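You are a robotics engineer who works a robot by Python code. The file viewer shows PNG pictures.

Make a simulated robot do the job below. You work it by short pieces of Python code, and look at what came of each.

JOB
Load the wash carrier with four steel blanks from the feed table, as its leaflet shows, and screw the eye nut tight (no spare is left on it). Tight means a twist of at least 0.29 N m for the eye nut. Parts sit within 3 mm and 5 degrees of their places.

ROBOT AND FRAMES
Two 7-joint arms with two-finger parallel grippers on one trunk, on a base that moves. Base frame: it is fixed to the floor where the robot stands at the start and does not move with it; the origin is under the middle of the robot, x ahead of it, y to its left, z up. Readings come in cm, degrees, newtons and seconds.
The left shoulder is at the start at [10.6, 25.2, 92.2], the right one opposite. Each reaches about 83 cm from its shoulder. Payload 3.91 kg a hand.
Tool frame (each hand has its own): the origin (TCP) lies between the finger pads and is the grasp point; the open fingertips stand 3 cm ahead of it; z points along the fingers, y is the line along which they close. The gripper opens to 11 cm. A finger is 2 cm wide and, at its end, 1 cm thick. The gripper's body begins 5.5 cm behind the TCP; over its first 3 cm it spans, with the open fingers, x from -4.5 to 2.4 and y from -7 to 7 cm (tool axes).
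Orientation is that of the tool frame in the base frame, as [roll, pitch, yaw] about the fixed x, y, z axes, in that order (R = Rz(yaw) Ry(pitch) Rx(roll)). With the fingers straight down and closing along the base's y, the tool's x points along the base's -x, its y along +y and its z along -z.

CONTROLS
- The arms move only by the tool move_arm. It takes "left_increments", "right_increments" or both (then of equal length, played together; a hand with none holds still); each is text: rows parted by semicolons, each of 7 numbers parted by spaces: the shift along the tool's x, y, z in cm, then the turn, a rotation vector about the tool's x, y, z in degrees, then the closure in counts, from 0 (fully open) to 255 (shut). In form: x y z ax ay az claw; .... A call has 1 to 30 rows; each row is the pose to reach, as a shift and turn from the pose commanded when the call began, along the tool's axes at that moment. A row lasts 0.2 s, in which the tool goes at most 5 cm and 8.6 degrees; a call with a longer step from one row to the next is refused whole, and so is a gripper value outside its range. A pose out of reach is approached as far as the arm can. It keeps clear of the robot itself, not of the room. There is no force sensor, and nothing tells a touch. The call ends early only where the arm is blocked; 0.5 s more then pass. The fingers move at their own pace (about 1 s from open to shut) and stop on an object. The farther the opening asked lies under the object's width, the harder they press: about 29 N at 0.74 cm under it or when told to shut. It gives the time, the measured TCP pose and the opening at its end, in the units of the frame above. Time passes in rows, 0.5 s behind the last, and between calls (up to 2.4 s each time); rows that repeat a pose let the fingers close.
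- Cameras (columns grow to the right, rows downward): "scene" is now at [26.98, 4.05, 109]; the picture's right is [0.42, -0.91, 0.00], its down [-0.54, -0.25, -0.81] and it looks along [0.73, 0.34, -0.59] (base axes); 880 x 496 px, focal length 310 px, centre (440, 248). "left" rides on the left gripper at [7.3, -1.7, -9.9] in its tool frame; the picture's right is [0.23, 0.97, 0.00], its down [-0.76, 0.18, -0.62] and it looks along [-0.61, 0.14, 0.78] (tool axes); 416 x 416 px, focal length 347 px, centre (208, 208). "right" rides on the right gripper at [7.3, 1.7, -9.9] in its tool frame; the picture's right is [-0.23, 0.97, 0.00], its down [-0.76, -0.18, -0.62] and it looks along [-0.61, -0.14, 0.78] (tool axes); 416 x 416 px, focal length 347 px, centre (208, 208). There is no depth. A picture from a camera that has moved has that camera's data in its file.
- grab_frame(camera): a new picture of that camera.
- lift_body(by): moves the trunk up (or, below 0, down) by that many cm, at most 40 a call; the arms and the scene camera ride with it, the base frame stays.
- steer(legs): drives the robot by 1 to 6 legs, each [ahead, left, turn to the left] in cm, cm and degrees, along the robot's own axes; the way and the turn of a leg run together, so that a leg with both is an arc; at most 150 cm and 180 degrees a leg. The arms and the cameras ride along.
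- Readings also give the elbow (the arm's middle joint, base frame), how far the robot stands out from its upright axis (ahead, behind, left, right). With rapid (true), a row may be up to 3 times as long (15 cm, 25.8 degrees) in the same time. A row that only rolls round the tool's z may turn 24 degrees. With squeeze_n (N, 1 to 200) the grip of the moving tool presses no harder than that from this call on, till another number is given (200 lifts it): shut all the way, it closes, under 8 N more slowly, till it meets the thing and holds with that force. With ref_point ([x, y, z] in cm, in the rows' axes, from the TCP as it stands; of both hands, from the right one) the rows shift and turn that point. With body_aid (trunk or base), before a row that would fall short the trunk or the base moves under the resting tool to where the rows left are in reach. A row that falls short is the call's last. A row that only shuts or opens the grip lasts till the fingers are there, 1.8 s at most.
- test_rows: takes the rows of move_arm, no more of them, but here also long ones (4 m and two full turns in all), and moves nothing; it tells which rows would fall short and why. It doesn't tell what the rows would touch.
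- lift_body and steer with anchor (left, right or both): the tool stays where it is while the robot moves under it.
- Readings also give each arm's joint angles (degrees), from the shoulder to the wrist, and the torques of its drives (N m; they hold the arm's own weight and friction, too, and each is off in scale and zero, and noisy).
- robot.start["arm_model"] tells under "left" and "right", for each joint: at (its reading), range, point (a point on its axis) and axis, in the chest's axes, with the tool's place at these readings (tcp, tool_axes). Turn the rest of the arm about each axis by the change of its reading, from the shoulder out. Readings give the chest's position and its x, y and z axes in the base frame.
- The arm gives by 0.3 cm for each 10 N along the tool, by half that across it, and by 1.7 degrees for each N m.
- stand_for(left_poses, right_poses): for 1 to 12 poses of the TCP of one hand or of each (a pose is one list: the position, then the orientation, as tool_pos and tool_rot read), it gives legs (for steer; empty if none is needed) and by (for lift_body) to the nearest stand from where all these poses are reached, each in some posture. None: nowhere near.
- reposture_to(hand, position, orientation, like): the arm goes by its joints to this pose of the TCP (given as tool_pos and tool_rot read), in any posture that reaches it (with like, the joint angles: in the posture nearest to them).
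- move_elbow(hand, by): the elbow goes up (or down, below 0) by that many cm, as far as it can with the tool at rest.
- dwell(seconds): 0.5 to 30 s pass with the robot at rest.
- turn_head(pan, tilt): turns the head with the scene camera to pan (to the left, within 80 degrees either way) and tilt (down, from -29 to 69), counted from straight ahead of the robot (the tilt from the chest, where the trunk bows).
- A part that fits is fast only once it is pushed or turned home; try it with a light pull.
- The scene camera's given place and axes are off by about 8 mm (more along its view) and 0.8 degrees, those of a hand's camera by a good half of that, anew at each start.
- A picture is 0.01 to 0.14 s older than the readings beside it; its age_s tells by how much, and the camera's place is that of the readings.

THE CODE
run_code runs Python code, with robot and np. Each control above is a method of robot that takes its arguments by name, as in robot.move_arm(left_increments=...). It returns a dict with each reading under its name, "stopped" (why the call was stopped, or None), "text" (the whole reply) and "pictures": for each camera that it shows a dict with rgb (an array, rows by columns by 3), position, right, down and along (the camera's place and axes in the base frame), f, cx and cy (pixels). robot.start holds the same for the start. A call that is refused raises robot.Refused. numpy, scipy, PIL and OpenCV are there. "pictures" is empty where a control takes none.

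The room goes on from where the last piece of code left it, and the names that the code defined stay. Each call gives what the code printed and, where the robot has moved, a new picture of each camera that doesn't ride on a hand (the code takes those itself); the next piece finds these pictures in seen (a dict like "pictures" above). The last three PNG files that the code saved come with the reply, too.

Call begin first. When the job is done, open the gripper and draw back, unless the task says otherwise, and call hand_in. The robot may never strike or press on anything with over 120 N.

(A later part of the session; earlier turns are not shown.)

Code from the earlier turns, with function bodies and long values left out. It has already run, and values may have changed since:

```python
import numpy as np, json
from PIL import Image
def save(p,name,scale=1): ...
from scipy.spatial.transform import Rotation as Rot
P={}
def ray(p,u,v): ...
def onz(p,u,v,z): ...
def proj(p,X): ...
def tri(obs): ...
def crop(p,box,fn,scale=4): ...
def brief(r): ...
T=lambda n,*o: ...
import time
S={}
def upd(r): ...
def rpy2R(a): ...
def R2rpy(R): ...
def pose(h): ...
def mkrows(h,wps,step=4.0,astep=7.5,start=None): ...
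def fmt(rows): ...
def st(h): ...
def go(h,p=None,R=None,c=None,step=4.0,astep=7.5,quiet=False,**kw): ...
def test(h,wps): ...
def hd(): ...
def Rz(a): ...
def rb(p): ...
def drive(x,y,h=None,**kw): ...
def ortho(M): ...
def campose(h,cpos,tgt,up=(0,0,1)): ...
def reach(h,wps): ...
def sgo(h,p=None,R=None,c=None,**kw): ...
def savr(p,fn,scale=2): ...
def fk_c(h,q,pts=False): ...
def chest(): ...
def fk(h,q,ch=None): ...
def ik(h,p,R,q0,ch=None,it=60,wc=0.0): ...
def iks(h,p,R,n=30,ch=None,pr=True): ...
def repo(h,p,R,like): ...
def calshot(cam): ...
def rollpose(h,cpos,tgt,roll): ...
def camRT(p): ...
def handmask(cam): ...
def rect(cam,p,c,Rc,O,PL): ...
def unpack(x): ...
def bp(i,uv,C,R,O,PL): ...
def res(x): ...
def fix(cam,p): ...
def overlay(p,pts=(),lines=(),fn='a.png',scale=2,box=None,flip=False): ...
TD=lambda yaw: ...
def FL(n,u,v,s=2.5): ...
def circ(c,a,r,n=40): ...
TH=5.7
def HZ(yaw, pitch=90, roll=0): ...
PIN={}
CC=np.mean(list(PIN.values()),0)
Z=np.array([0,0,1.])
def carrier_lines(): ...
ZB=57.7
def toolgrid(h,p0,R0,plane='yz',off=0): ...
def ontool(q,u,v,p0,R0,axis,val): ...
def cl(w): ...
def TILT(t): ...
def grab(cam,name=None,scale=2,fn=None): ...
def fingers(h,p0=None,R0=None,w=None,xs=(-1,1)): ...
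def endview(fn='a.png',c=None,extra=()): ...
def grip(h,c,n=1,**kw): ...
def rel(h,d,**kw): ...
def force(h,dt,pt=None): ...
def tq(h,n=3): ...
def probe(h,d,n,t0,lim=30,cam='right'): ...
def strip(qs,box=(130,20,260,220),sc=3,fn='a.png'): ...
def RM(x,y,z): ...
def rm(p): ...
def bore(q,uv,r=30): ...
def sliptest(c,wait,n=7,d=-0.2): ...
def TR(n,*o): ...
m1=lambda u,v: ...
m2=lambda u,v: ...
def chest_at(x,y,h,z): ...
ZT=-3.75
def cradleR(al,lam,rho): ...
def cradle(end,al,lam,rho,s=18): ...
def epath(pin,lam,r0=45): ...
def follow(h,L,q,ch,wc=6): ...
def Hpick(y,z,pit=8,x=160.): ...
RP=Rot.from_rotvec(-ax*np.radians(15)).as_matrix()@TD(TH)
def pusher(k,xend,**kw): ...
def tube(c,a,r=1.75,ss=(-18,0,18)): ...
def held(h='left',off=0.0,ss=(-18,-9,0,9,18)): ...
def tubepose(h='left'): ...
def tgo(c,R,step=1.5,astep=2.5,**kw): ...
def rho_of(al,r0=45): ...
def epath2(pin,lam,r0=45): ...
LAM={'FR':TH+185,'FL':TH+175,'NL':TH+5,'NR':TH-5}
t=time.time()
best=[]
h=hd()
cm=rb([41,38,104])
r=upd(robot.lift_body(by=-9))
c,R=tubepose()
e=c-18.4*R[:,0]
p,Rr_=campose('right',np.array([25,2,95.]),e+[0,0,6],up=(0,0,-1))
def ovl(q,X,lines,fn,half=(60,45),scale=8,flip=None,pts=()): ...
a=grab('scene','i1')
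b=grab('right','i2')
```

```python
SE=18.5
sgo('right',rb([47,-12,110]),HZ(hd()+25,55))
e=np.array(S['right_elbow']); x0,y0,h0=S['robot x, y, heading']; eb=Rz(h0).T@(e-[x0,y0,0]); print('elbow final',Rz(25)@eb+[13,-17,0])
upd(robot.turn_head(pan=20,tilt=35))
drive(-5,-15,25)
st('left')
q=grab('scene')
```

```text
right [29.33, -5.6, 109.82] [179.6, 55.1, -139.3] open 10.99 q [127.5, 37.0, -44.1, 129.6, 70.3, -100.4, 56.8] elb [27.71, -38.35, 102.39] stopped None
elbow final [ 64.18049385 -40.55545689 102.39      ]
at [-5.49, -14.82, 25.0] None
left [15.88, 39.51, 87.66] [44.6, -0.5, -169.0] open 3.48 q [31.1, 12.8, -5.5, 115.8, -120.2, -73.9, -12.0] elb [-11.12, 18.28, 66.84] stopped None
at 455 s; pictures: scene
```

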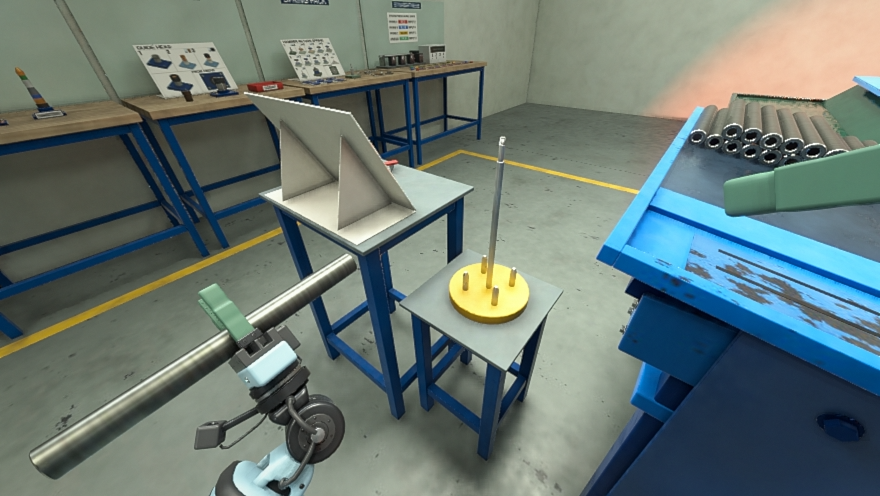

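```python
upd(robot.move_elbow(hand='right',by=8)); st('right')
drive(12,-17)
st('left'); st('right'); print(S['chest position'],S['stands out'])
upd(robot.turn_head(pan=25,tilt=45))
def pinlines(ks=None):
    ls=[]
    for k in ks or PIN: ls+=[circ(PIN[k],Z,0.45),circ(PIN[k]-Z*1.2,Z,0.8),circ([*PIN[k][:2],ZB],Z,0.8)]
    return ls
q=grab('scene','j1'); ovl(q,CC,pinlines(),'a.png')
p,R=campose('right',np.array([50,6,106.]),[65,38,72],up=(0,0,-1)); print(p)
iks('right',p,R,n=12); print(ik('right',p,R,S['right_joint angles']))
```

```text
right [42.56, -5.87, 109.8] [179.7, 55.0, -130.1] open 10.99 q [148.6, 47.2, -68.6, 129.4, 78.3, -81.5, 62.1] elb [43.02, -44.7, 109.82] stopped None
at [12.04, -17.02, 24.8] None
left [33.29, 36.99, 87.24] [43.8, -0.7, -169.1] open 3.48 q [30.9, 13.1, -5.7, 115.2, -121.1, -74.3, -11.3] elb [6.57, 15.91, 66.7] stopped None
right [60.29, -8.15, 109.72] [179.6, 55.0, -130.1] open 10.99 q [148.5, 47.2, -68.5, 129.4, 78.2, -81.5, 62.0] elb [60.74, -47.17, 109.74] stopped None
[18.85, -13.8, 100.53] [52.8, 32.0, 44.2, 54.9]
[53.70160785 13.90163146 97.16527761]
[143.  -3. -82.  74.  99. -95.  26.] 20 [ 57. -18. 109.]
(array([143.97427667,  -3.34169027, -83.28988518,  73.56101444, 100.86748479, -94.3370057 ,  25.69668383]), np.float64(0.00010259075014276459), np.float64(19.658309725990392))
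at 459 s; pictures: scene, a.png
```

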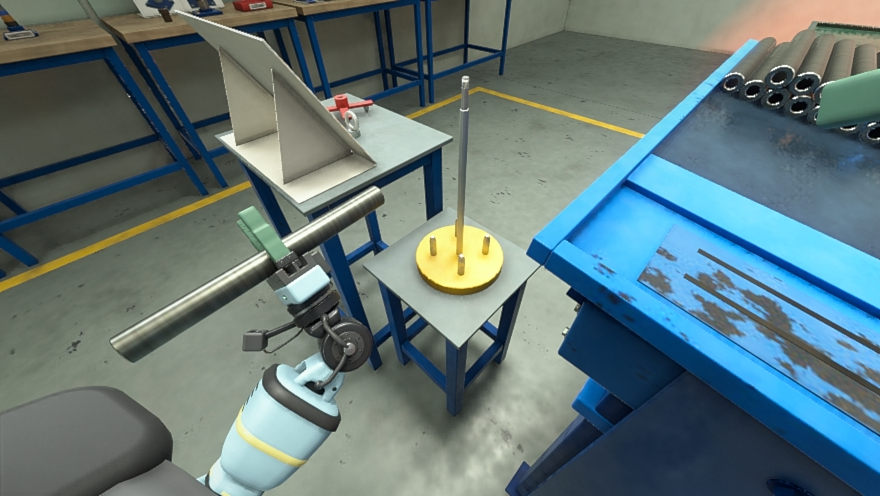

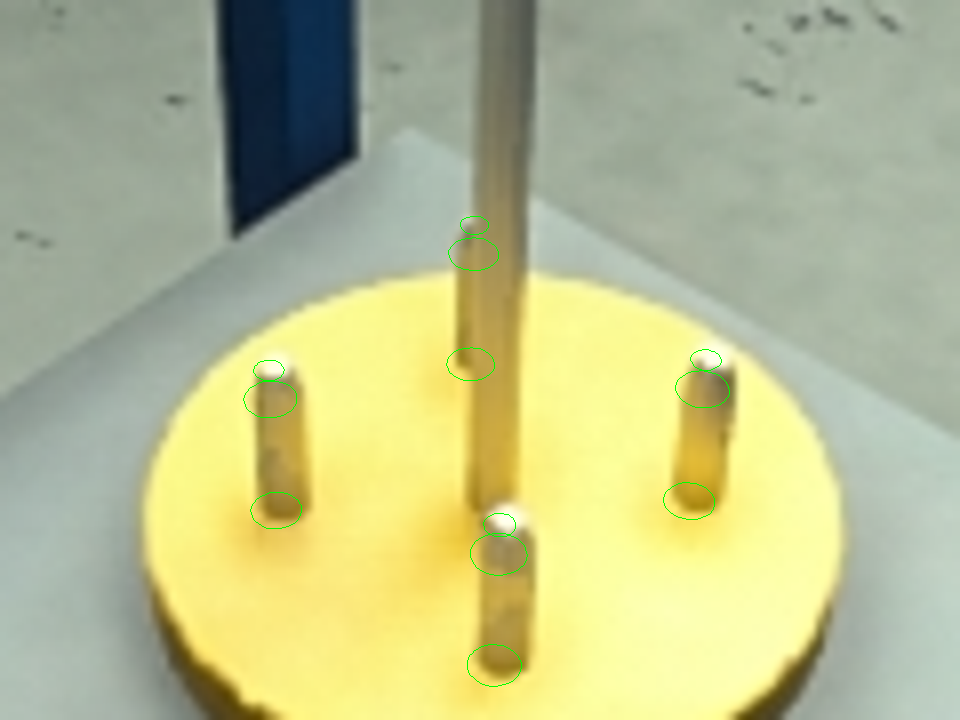

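```python
def lookpose(h,cpos,tgt,down=22):
    # aim so that the target shows `down` degrees below the picture's centre
    cpos=np.array(cpos,float); a=np.array(tgt,float)-cpos; az=np.arctan2(a[1],a[0]); el=np.arctan2(a[2],np.hypot(*a[:2]))+np.radians(down)
    return campose(h,cpos,cpos+np.array([np.cos(el)*np.cos(az),np.cos(el)*np.sin(az),np.sin(el)]),up=(0,0,-1))
p,R=lookpose('right',[46,12,100],PIN['FR']); print(p,R2rpy(R))
q,e,m=ik('right',p,R,S['right_joint angles']); print(q.round(),e,m,[a[0].round() for a in fk('right',q)[2][3:6]])
sgo('right',[55,8,109],R)
sgo('right',p,R,step=2)
upd(robot.dwell(seconds=0.5))
b=grab('right','j2'); ovl(b,CC,pinlines(),'a.png',half=(80,60),scale=6); savr(b,'b.png',2)
```

```text
[52.20914582 21.31100077 94.62024416] [-173.18696801   26.39310115 -108.87858452]
[141.  -9. -85.  76.  81. -80.  43.] 0.0010207010416481792 14.052743285596833 [array([ 56., -15., 108.]), array([ 55.,  -5., 109.]), array([ 47.,  14., 112.])]
right hand would fall short: row 1 (row 1: the arm would meet the robot's body; short by 10.5 cm and 21.0 degrees; another posture of the arm reaches the last pose; with body_aid the robot looks for a place from which the rows are in reach)
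Traceback (most recent call last):
  File "code68", line 8, in <module>
    sgo('right',[55,8,109],R)
    ~~~^^^^^^^^^^^^^^^^^^^^^^
  File "code10", line 11, in sgo
    if not reach(h,[(p,R)]): raise Exception('unreachable')
                             ^^^^^^^^^^^^^^^^^^^^^^^^^^^^^^
Exception: unreachable
at 459 s; pictures: scene
```

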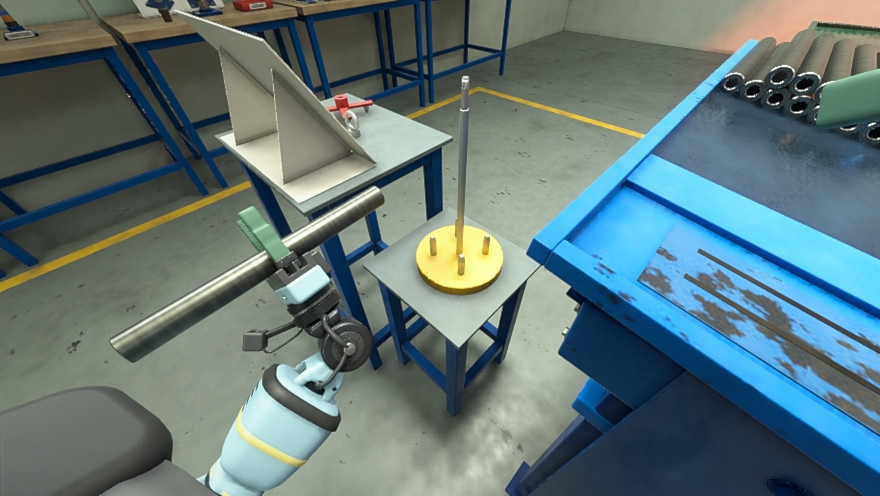

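```python
def dvec(lam): return np.array([np.cos(np.radians(lam)),np.sin(np.radians(lam)),0])
def endpos():
    c,R=tubepose(); return c-SE*R[:,0]
def report(k):
    lam=LAM[k]; d=dvec(lam); n=np.cross(Z,d); c,R=tubepose(); e=endpos()-PIN[k]; u=R[:,0]
    al=np.degrees(np.arcsin(u@Z)); az=np.degrees(np.arctan2(u@n,u@d))
    print('end: out %.2f side %.2f up %.2f | alpha %.1f az %.1f sidetilt %.1f | elb'%(e@d,e@n,e@Z,al,az,np.degrees(np.arcsin(u@n))),S['left_elbow'],'q',S['left_joint angles'],'open',S['left_opening'])
def cgo(k,out,up,al,rho=None,side=0,step=1.0,astep=1.5,fixit=True,s=None):
    lam=LAM[k]; d=dvec(lam); n=np.cross(Z,d)
    p,R=cradle(PIN[k]+d*out+Z*up+n*side,al,lam,rho_of(al) if rho is None else rho,s=SE if s is None else s)
    sgo('left',p,R,step=step,astep=astep,quiet=True)
    if fixit:
        p0,R0=pose('left')
        if np.linalg.norm(p0-p)>0.2 or np.degrees(Rot.from_matrix(R0.T@R).magnitude())>0.5: go('left',p,R,step=step,astep=astep,quiet=True)
    report(k)
def look(k,fn='a.png',name=None,half=(50,40),scale=10,model=True):
    q=grab('scene',name); ovl(q,PIN[k]+[0,0,1],(pinlines([k])+held(off=18-SE,ss=(-18,-12))) if model else [],fn,half=half,scale=scale); return q
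k='FR'; report(k)
cgo(k,10,16,4,step=1.5); cgo(k,6,7,8,step=1.5); cgo(k,2.6,-0.45,15)
look(k);
```

```text
end: out 13.65 side 0.50 up 19.94 | alpha 1.0 az 0.2 sidetilt 0.2 | elb [6.33, 16.21, 66.82] q [30.6, 13.4, -5.9, 114.4, -122.0, -75.0, -10.4] open 3.48
end: out 10.20 side 0.03 up 16.05 | alpha 4.0 az 0.0 sidetilt 0.0 | elb [8.85, 16.37, 66.83] q [34.8, 11.9, -7.3, 105.5, -121.7, -75.7, -8.9] open 3.48
end: out 6.00 side 0.01 up 7.12 | alpha 8.1 az -0.5 sidetilt -0.5 | elb [12.12, 16.94, 67.13] q [40.5, 10.4, -10.6, 85.4, -124.4, -81.9, -0.5] open 3.48
end: out 2.73 side 0.05 up -0.46 | alpha 15.0 az 0.1 sidetilt 0.1 | elb [16.51, 17.3, 67.37] q [47.2, 8.1, -12.9, 67.6, -126.0, -85.0, 2.4] open 3.48
at 465 s; pictures: scene, a.png
```

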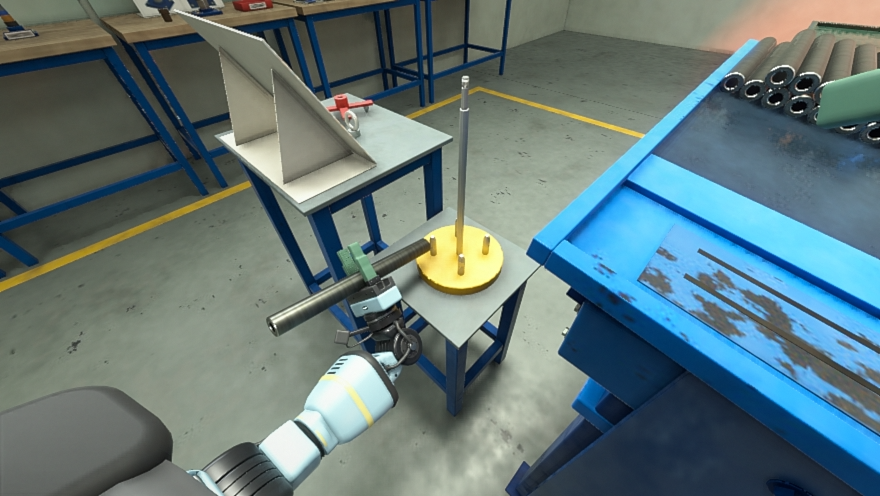

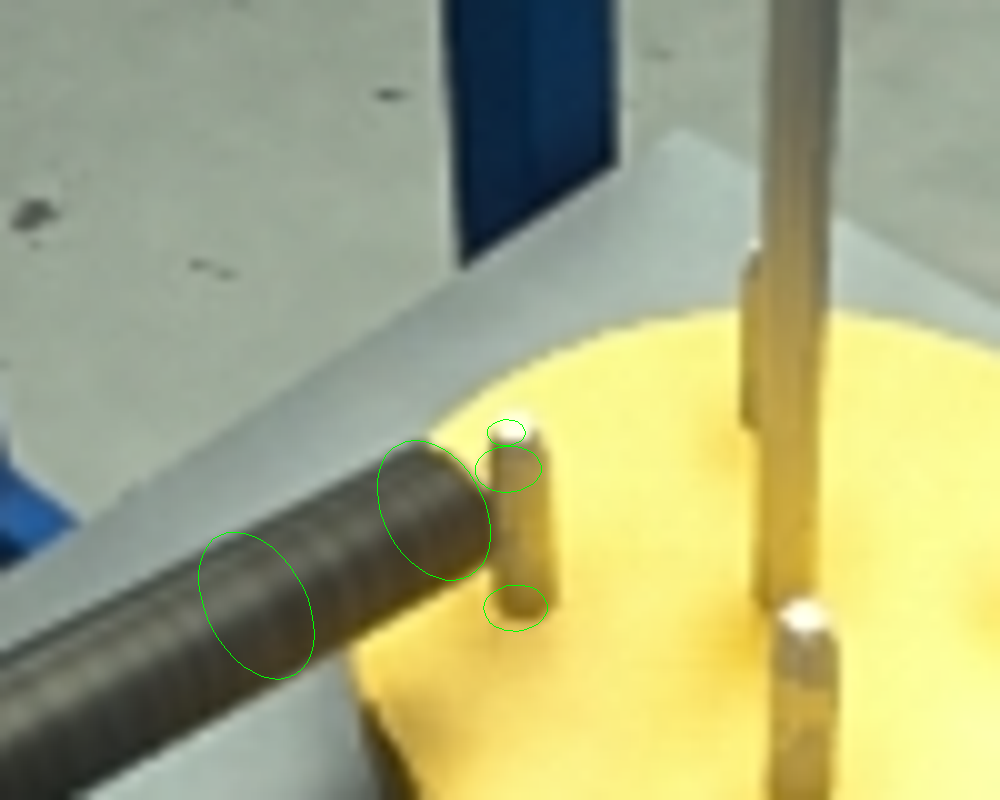

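```python
PIN0={k:v.copy() for k,v in PIN.items()}
def tipspot(q,X,r=3):
    u,v=proj(q,X); iu,iv=int(u),int(v)
    w=q['rgb'][iv-r:iv+r+1,iu-r:iu+r+1].astype(float)[:,:,2]
    w=np.clip(w-0.8*w.max(),0,None); yy,xx=np.mgrid[iv-r:iv+r+1,iu-r:iu+r+1]+.5
    return np.array([(w*xx).sum(),(w*yy).sum()])/w.sum()
for nm in ['j1','i1','start','hi1','c5','c0']:
    q=P[nm]; print(nm,[(k,(onz(q,*tipspot(q,PIN0[k]),PIN0[k][2])-PIN0[k])[:2].round(2).tolist()) for k in PIN0])
```

```text
j1 [('FL', [0.33, 0.03]), ('FR', [0.29, 0.0]), ('NL', [0.36, -0.03]), ('NR', [-0.23, 0.53])]
i1 [('FL', [0.26, -0.01]), ('FR', [0.23, -0.05]), ('NL', [0.38, 0.07]), ('NR', [0.39, 0.02])]
start [('FL', [0.28, -0.07]), ('FR', [0.29, -0.03]), ('NL', [0.37, 0.01]), ('NR', [0.37, -0.01])]
hi1 [('FL', [0.38, -0.06]), ('FR', [0.24, -0.08]), ('NL', [0.48, -0.06]), ('NR', [0.41, 0.04])]
c5 [('FL', [0.05, -0.8]), ('FR', [0.32, 0.21]), ('NL', [0.34, 0.31]), ('NR', [0.22, 0.15])]
c0 [('FL', [0.28, 0.1]), ('FR', [0.24, 0.1]), ('NL', [0.27, 0.25]), ('NR', [0.22, 0.09])]
at 465 s; pictures: none, as the robot has not moved
```

```python
for k_ in PIN: PIN[k_]=PIN0[k_]+[0.29,0.03,0]
CC=np.mean(list(PIN.values()),0)
cgo(k,1.6,-0.4,15)
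tb=tq('left',3)
def fpin():
    f=force('left',tq('left',2)-tb,pt=endpos()); d=dvec(LAM[k]); return np.array([f@d,f@np.cross(Z,d),f@Z]).round(1)
cgo(k,0.7,-0.45,15,step=0.3,fixit=False); print(fpin())
rel('left',-dvec(LAM[k])*0.4,step=0.2,quiet=True); report(k); print(fpin())
rel('left',-dvec(LAM[k])*0.3,step=0.2,quiet=True); report(k); print(fpin())
look(k); look(k,'b.png',model=False);
```

```text
end: out 1.47 side 0.18 up -0.23 | alpha 14.7 az 0.0 sidetilt 0.0 | elb [17.93, 17.31, 67.79] q [49.9, 7.3, -13.2, 64.4, -125.9, -85.4, 2.9] open 3.48
end: out 0.80 side -0.02 up -0.40 | alpha 15.2 az 0.1 sidetilt 0.1 | elb [18.69, 17.43, 68.45] q [51.6, 7.0, -13.4, 62.0, -125.9, -85.4, 3.2] open 3.48
[ 0.3  0.3 -0.3]
end: out 0.81 side -0.08 up -0.60 | alpha 15.8 az -0.1 sidetilt -0.1 | elb [19.13, 17.42, 68.39] q [51.7, 7.1, -13.5, 62.0, -125.7, -84.9, 2.9] open 3.48
[ 8.6 -0.5  2.2]
end: out 0.74 side 0.02 up -0.78 | alpha 16.4 az -0.5 sidetilt -0.5 | elb [18.46, 17.79, 68.04] q [51.6, 7.3, -13.5, 62.2, -125.6, -84.2, 2.5] open 3.48
[14.3 -1.   3.3]
at 473 s; pictures: scene, a.png, b.png
```

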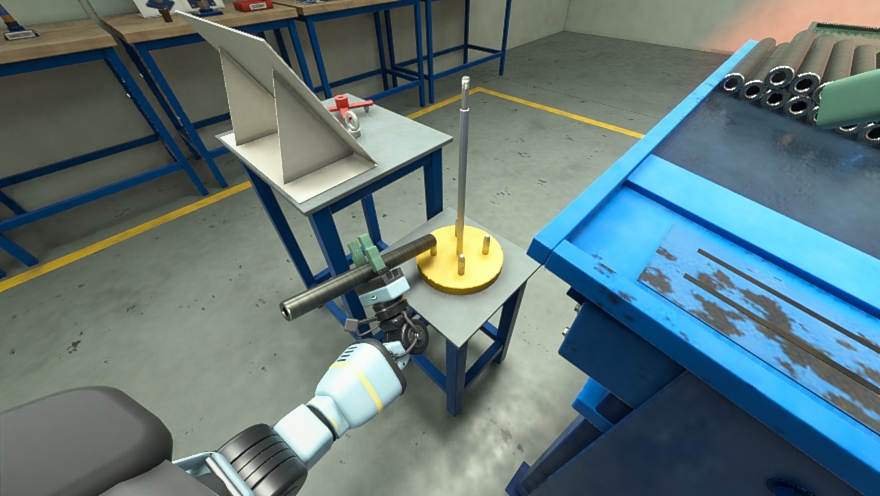

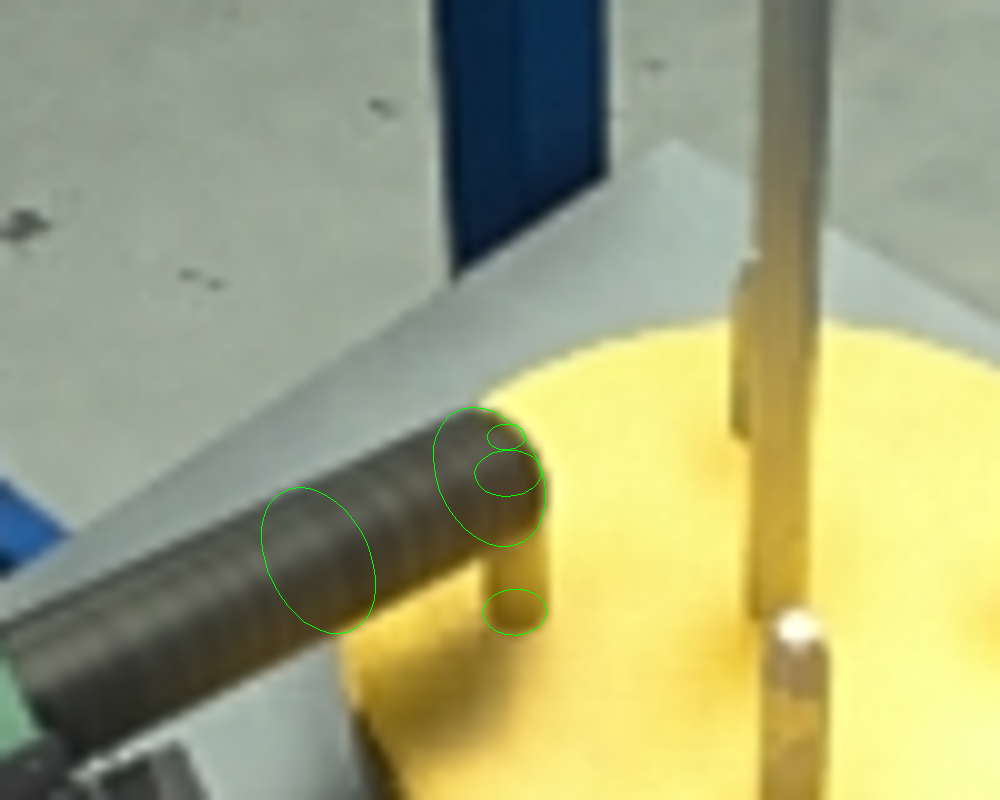

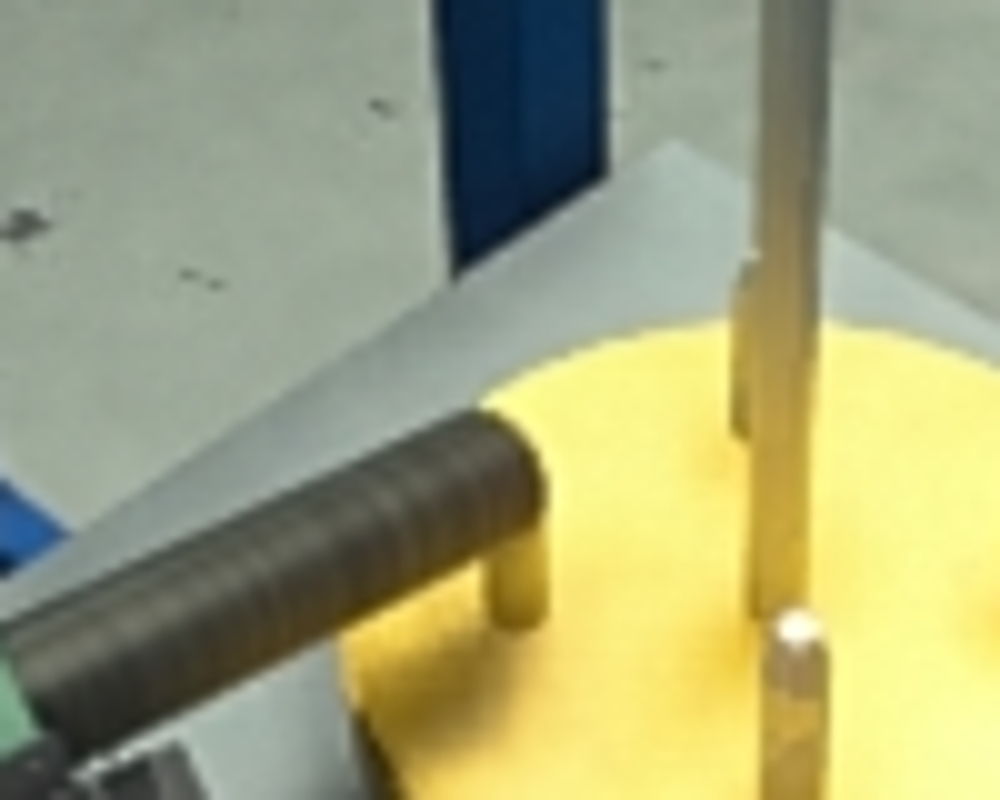

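```python
def state(k):
    lam=LAM[k]; d=dvec(lam); n=np.cross(Z,d); c,R=tubepose(); u=R[:,0]
    al=np.degrees(np.arctan2(u@Z,u@d)); Rz0=cradleR(al,lam,0)[:,2]
    rho=np.degrees(np.arctan2(-R[:,2]@n,R[:,2]@Rz0))
    return al,rho
def axisinfo(k,dq=-0.9):
    c,R=tubepose(); Q=PIN[k]+Z*dq; al,rho=state(k); F=cradleR(al,LAM[k],0); n=np.cross(Z,dvec(LAM[k]))
    w=(c-Q); r=w@R[:,0]; off=w-r*R[:,0]
    print('alpha %.1f rho %.1f sidetilt %.1f radius %.2f axis off Q: perp %.2f side %.2f'%(al,rho,np.degrees(np.arcsin(R[:,0]@n)),r,off@F[:,2],off@n),'elb',S['left_elbow'],'q',S['left_joint angles'],S['left_opening'])
def erect(k,al1,dq=-0.9,dr=0.0,dal=1.0,rho1=None):
    lam=LAM[k]; al0,rho0=state(k); Q=PIN[k]+Z*dq; p0,R0=pose('left')
    rho1=rho_of(al1) if rho1 is None else rho1
    n=int(min(30,max(3,np.ceil(abs(al1-al0)/dal)))); F0=cradleR(al0,lam,rho0); wps=[]
    for i in range(1,n+1):
        t=i/n; F=cradleR(al0+(al1-al0)*t,lam,rho0+(rho1-rho0)*t); D=F@F0.T
        wps.append((Q+D@(p0-Q)+F[:,0]*dr*t,D@R0))
    rows=mkrows('left',wps,step=5,astep=8)
    tr=robot.test_rows(left_increments=fmt(rows))
    if 'every row is in reach' not in tr['text']: raise Exception(tr['text'])
    r=upd(robot.move_arm(left_increments=fmt(rows)))
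    if r['stopped']: print('STOP',r['stopped'])
    axisinfo(k,dq)
axisinfo(k)
erect(k,30,dr=0.0); a=look(k,model=False)
erect(k,45); b=look(k,'b.png')
```

```text
alpha 16.4 rho 45.3 sidetilt -0.5 radius 19.24 axis off Q: perp -0.08 side 0.04 elb [18.46, 17.79, 68.04] q [51.5, 7.3, -13.5, 62.3, -125.6, -84.1, 2.5] 3.48
alpha 29.9 rho 32.8 sidetilt 0.0 radius 19.09 axis off Q: perp -0.04 side -0.18 elb [15.67, 20.64, 68.4] q [49.1, 14.5, -16.8, 72.9, -129.1, -70.0, -9.5] 3.48
alpha 43.9 rho 21.0 sidetilt 0.2 radius 19.01 axis off Q: perp 0.46 side -0.23 elb [13.9, 23.96, 69.45] q [49.4, 21.3, -17.8, 81.7, -129.6, -50.2, -16.9] 3.48
at 480 s; pictures: scene, a.png, b.png
```

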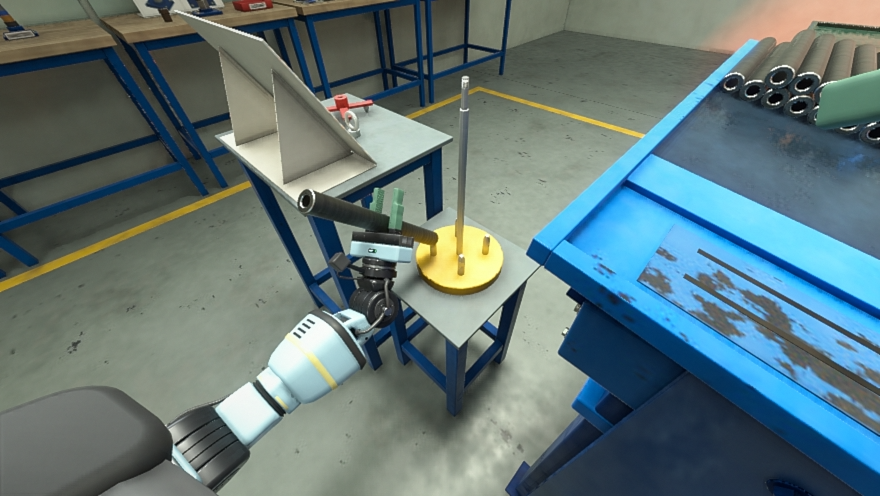

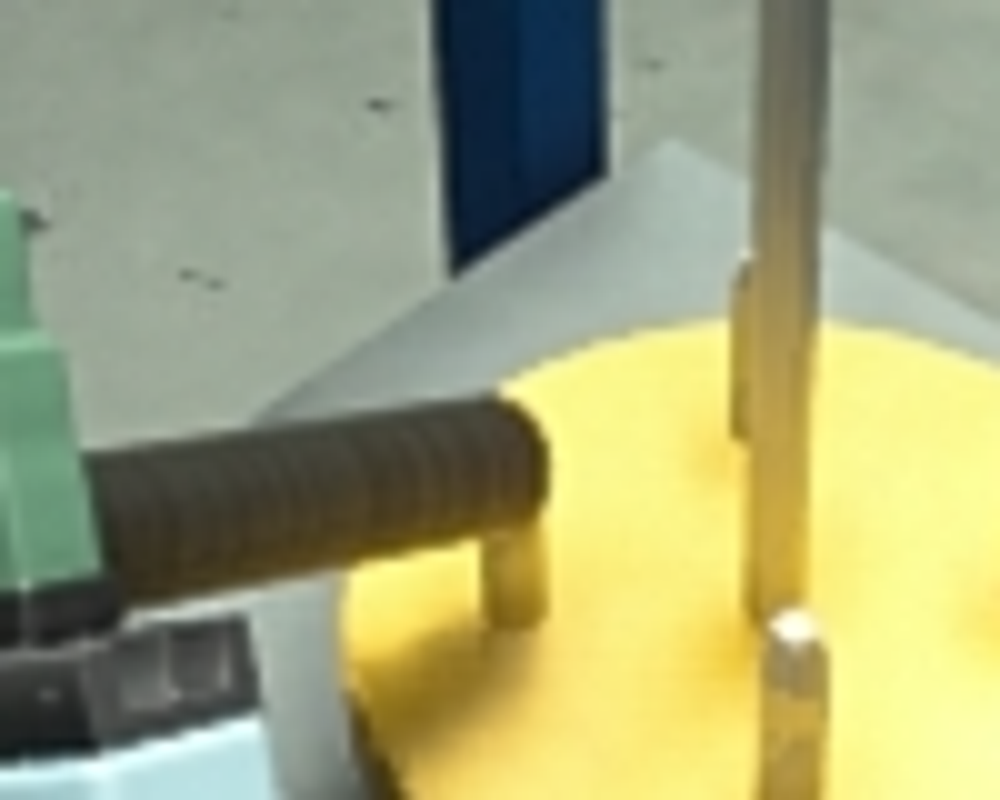

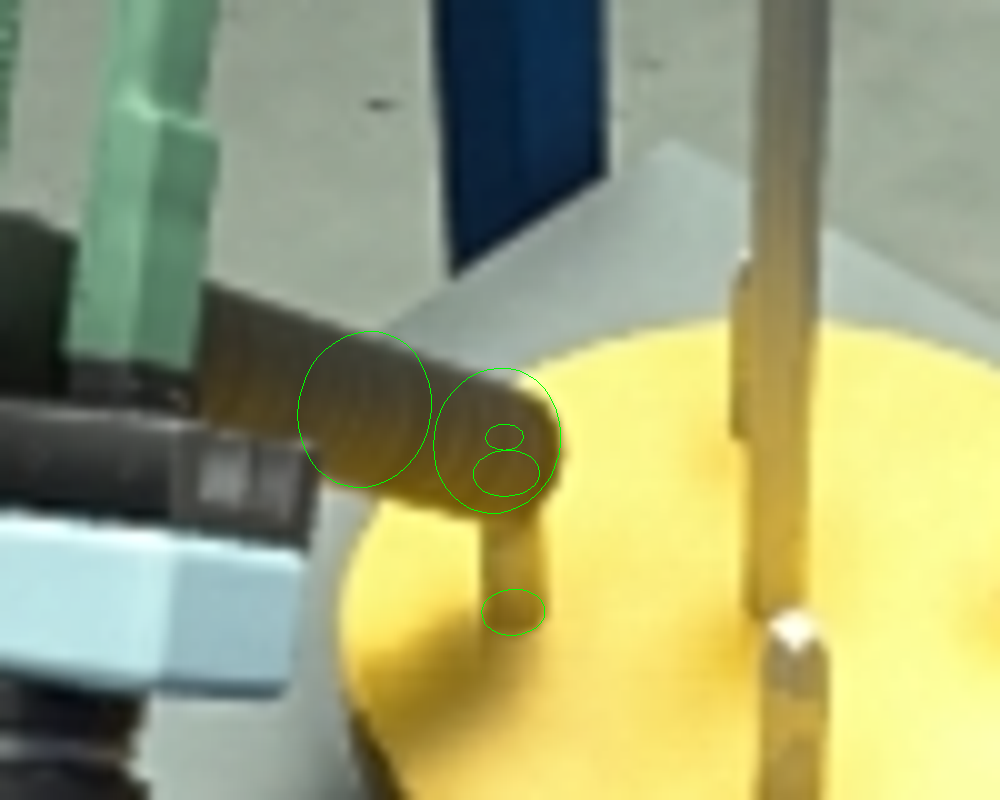

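```python
def trim(k,dq=-0.9,gain=1.0,dead=0.12):
    c,R=tubepose(); Q=PIN[k]+Z*dq; w=c-Q; off=w-(w@R[:,0])*R[:,0]
    if np.linalg.norm(off)>dead: rel('left',-gain*off,step=0.2,quiet=True)
    axisinfo(k,dq)
trim(k)
erect(k,58); trim(k); look(k,'a.png')
erect(k,72); trim(k,-1.2); look(k,'b.png');
```

```text
alpha 43.3 rho 20.8 sidetilt 0.1 radius 18.93 axis off Q: perp 0.32 side 0.00 elb [13.79, 24.11, 69.54] q [49.2, 21.2, -18.0, 81.6, -129.9, -51.1, -16.6] 3.48
alpha 58.0 rho 9.4 sidetilt 0.0 radius 19.11 axis off Q: perp 0.50 side 0.02 elb [13.44, 27.59, 71.52] q [52.9, 28.2, -20.0, 86.7, -126.4, -30.0, -20.1] 3.48
alpha 58.2 rho 9.7 sidetilt 0.2 radius 19.22 axis off Q: perp -0.19 side -0.05 elb [13.27, 27.51, 71.39] q [52.0, 28.3, -19.4, 87.8, -126.0, -29.6, -20.9] 3.5
alpha 72.1 rho -0.2 sidetilt 0.0 radius 19.23 axis off Q: perp -0.11 side 0.02 elb [14.97, 31.54, 74.94] q [60.7, 34.2, -24.5, 86.8, -122.1, -11.5, -18.8] 3.5
alpha 72.1 rho -0.2 sidetilt 0.0 radius 19.52 axis off Q: perp -0.02 side 0.02 elb [14.97, 31.54, 74.94] q [60.7, 34.2, -24.5, 86.8, -122.1, -11.5, -18.8] 3.5
at 488 s; pictures: scene, a.png, b.png
```

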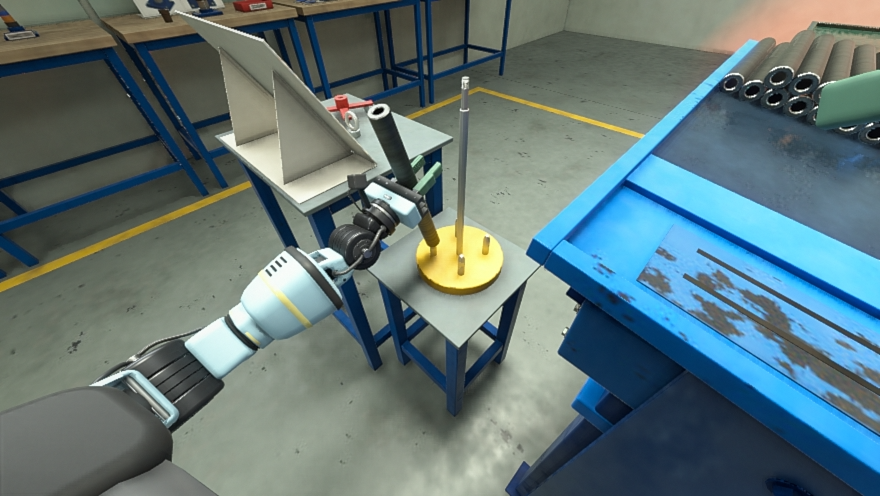

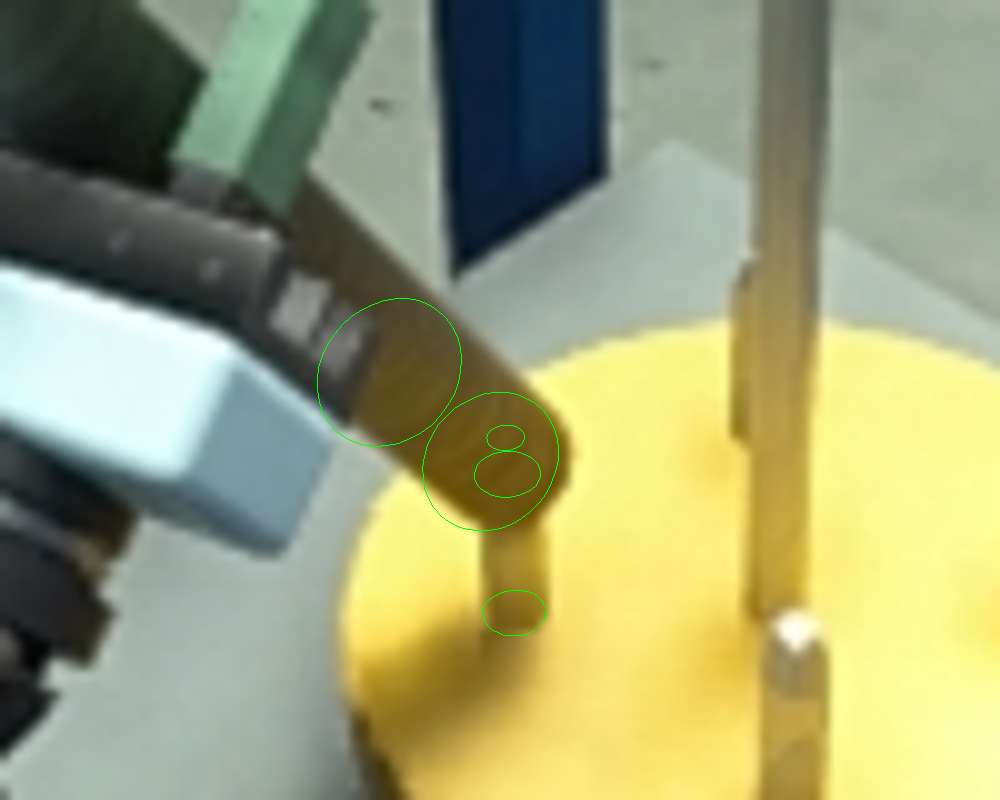

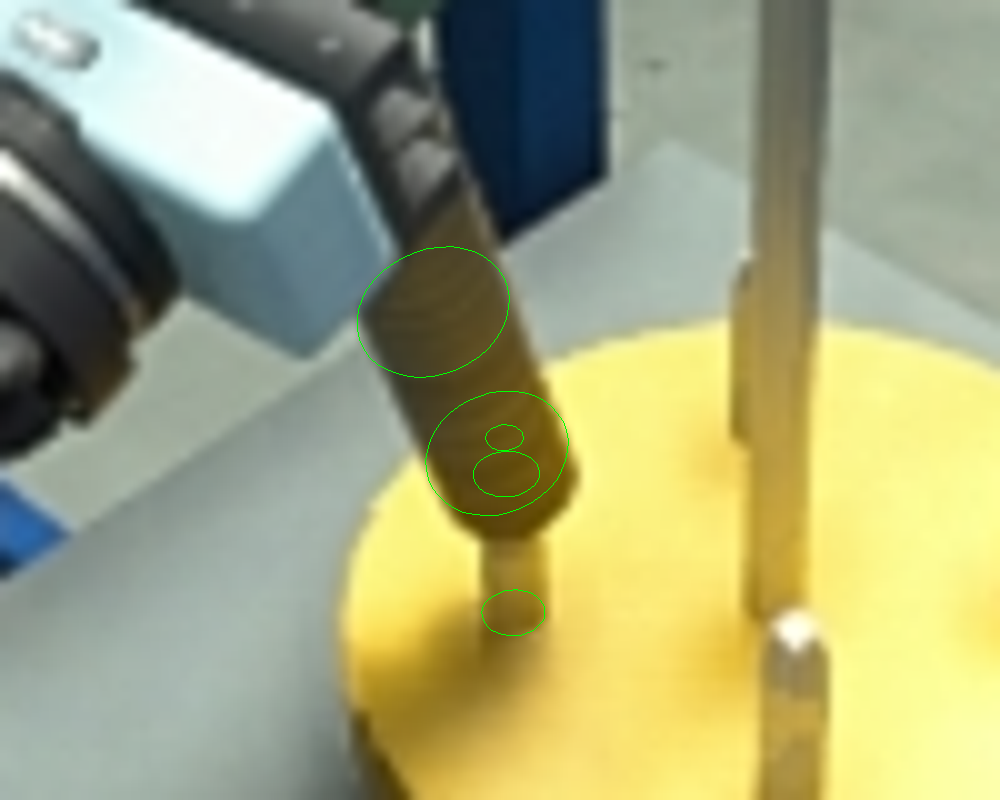

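```python
erect(k,81,dq=-1.6,dal=0.6,rho1=0); trim(k,-1.8); a=look(k,None)
erect(k,86,dq=-1.8,dal=0.3,rho1=0); trim(k,-2.0); b=look(k,None)
erect(k,90,dq=-2.0,dal=0.2,rho1=0); c_=look(k,None)
def sstrip(qs,X,fn='a.png',half=(35,40),scale=7):
    Image.fromarray(np.hstack([np.array(ovl(q,X,[],None,half=half,scale=scale)) for q in qs])).save(fn)
sstrip([a,b,c_],PIN[k]+Z*2)
save(grab('left'),'b.png',2)
```

```text
alpha 80.8 rho -0.1 sidetilt -0.0 radius 19.96 axis off Q: perp 0.17 side 0.03 elb [19.11, 28.77, 73.59] q [63.3, 25.6, -14.8, 84.7, -124.0, 7.1, -25.0] 3.46
alpha 81.0 rho -0.1 sidetilt -0.1 radius 20.24 axis off Q: perp 0.13 side 0.02 elb [18.66, 28.89, 73.73] q [63.1, 25.8, -14.7, 84.9, -123.8, 7.1, -24.9] 3.5
alpha 85.6 rho -0.1 sidetilt -0.0 radius 20.05 axis off Q: perp 0.23 side -0.11 elb [20.97, 27.44, 73.45] q [65.7, 21.3, -10.7, 82.6, -129.4, 15.7, -24.2] 3.5
alpha 85.8 rho 0.2 sidetilt 0.1 radius 20.50 axis off Q: perp 0.19 side -0.01 elb [20.64, 27.92, 73.68] q [65.5, 21.7, -11.0, 83.3, -130.9, 15.8, -22.2] 3.48
alpha 90.1 rho 0.1 sidetilt 0.0 radius 20.30 axis off Q: perp -0.53 side -0.01 elb [22.44, 27.23, 73.99] q [67.9, 19.5, -9.3, 81.4, -135.1, 22.2, -20.6] 3.5
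at 501 s; pictures: scene, a.png, b.png
```

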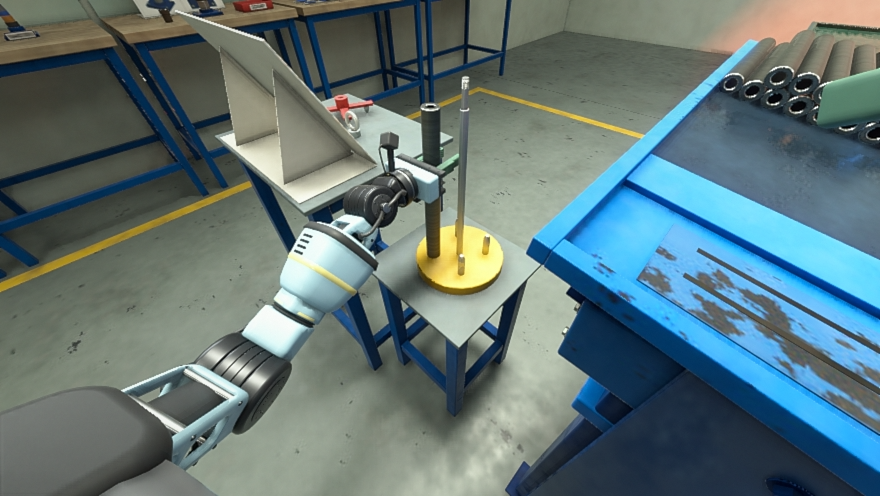

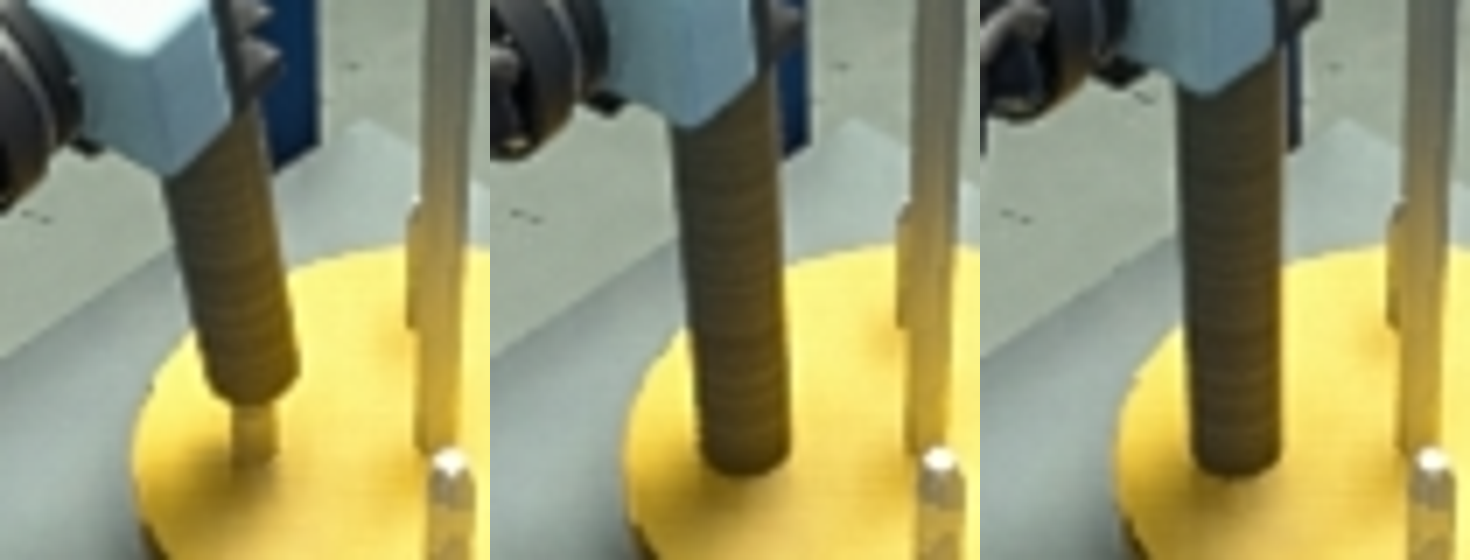

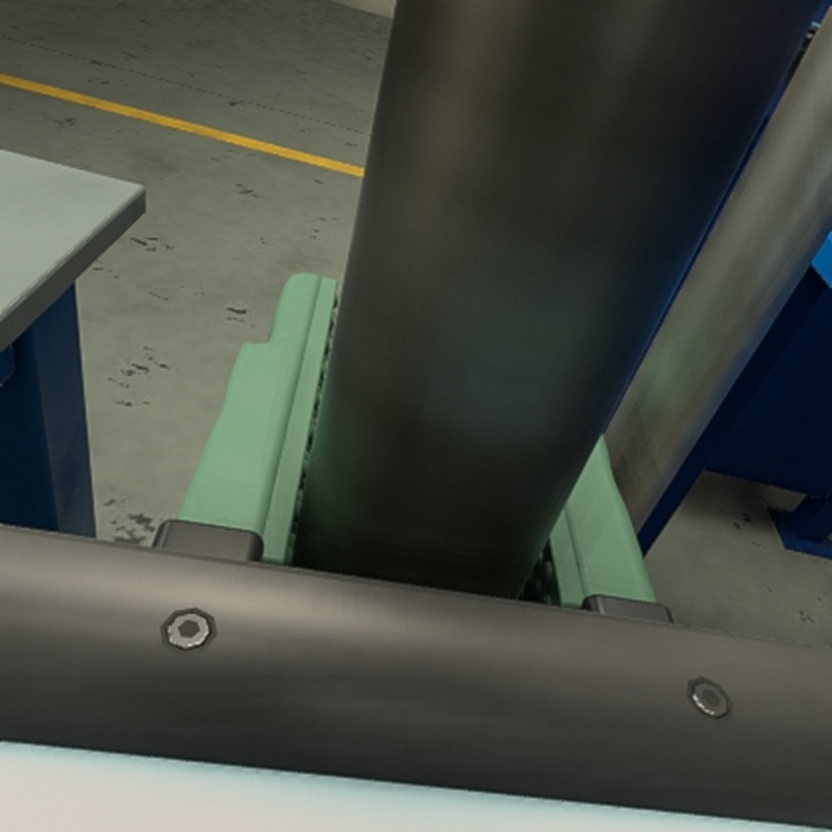

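```python
def release(k):
    grip('left',cl(4.15))
    R=pose('left')[1]
    rel('left',-R[:,2]*4,step=0.5,quiet=True); rel('left',-R[:,2]*8,step=1.5)
    q=grab('scene'); ls=[circ([*PIN[k][:2],z],Z,1.75) for z in (ZB,ZB+36)]
    ovl(q,[*PIN[k][:2],ZB+20],ls,'a.png',half=(70,100),scale=5)
    return q
q=release(k)
```

```text
left [69.08, 41.48, 82.26] [113.4, -89.3, 77.3] open 4.2 q [68.2, 19.1, -9.2, 81.1, -135.1, 22.4, -20.3] elb [22.74, 26.97, 74.12] stopped None
left [57.34, 39.35, 82.29] [118.3, -89.3, 72.6] open 4.2 q [47.7, 23.6, 1.3, 107.8, -138.2, 29.6, -13.1] elb [12.46, 25.66, 70.06] stopped None
at 505 s; pictures: scene, a.png
```

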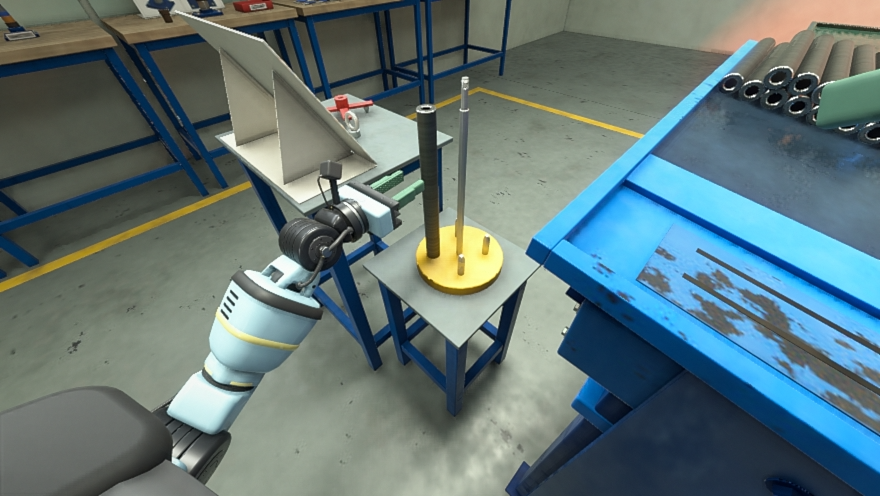

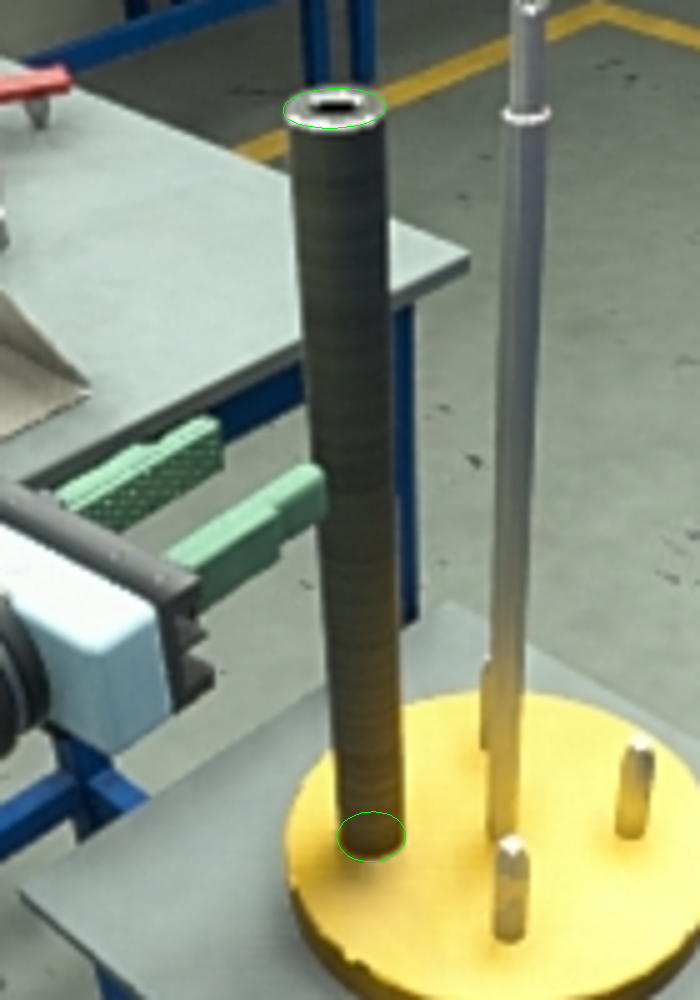

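```python
def bodyH(x,y,z,rel_lam=90,rho=82,al=0):
    R=cradleR(al,hd()+rel_lam,rho); return rb([x,y,z])-ZT*R[:,2],R
def unwind(rel_lam):
    # back from the upright grip to the level cradle, along the way it came
    zc=S['chest position'][2]
    for al,rho,x,y,dz in [(60,8,50,26,-20),(30,33,47,28,-18),(0,45,44,32,-15)]:
        sgo('left',*bodyH(x,y,zc+dz,rel_lam,rho,al),quiet=True)
    st('left')
drive(-18,-14)
unwind(165)
r=upd(robot.lift_body(by=119.2-S['chest position'][2])); print(r['stopped'],S['chest position'])
sgo('left',*bodyH(48,28,104,130,55)); sgo('left',*bodyH(50,20,104,90,82))
RPrel=Rz(85)@RP
sgo('right',rb([45,-22,114]),Rz(hd())@RPrel,c=255)
print(S['stands out'])
```

```text
at [-18.26, -14.23, 25.0] None
left [7.66, 35.95, 88.04] [45.0, 0.1, -169.8] open 4.2 q [35.0, -4.0, -3.5, 112.5, -135.5, -65.9, -6.9] elb [-16.98, 11.17, 66.29] stopped None
None [-15.04, -12.67, 118.87]
left [14.8, 34.2, 106.3] [55.1, -0.1, 154.8] open 4.2 q [26.1, 7.7, -15.6, 113.1, -106.6, -51.3, -5.5] elb [-20.64, 16.27, 85.25] stopped None
left [22.03, 26.49, 104.44] [82.0, -0.1, 114.8] open 4.2 q [29.3, 18.2, -22.5, 127.0, -35.2, -41.7, -44.3] elb [-21.89, 22.25, 86.43] stopped None
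right [31.78, -14.94, 113.89] [-164.9, -0.2, -64.6] open 0.01 q [117.7, 49.7, -70.3, 119.5, 90.9, -103.9, -21.5] elb [28.39, -45.96, 121.72] stopped None
[56.8, 28.0, 41.5, 56.0]
at 523 s; pictures: scene
```

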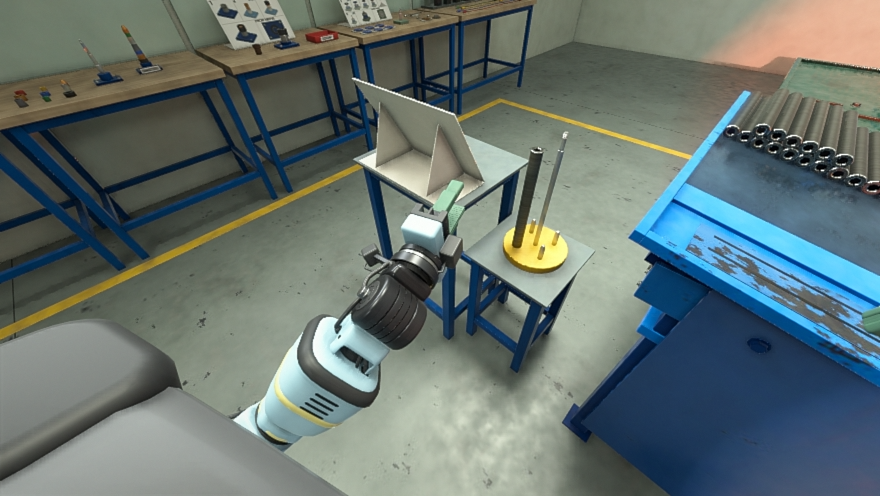

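```python
def back_to_feed():
    upd(robot.turn_head(pan=0,tilt=42))
    drive(-22,-12,90); drive(-22,141,5.7); drive(137,160,-85); drive(144,80)
    st('left'); st('right')
back_to_feed()
```

```text
at [-20.96, -11.63, 89.6] None
at [-24.08, 140.75, 5.3] None
at [137.18, 159.97, -85.2] None
at [144.3, 81.54, -85.4] None
left [168.57, 29.71, 104.53] [81.9, 0.0, 4.7] open 4.2 q [29.1, 18.3, -22.4, 126.9, -35.3, -41.5, -44.2] elb [179.72, 72.44, 86.67] stopped None
right [125.94, 34.94, 113.72] [-165.1, -0.1, -174.9] open 0.01 q [117.6, 49.8, -70.3, 119.5, 90.9, -103.9, -21.5] elb [97.99, 48.58, 121.76] stopped None
at 555 s; pictures: scene
```

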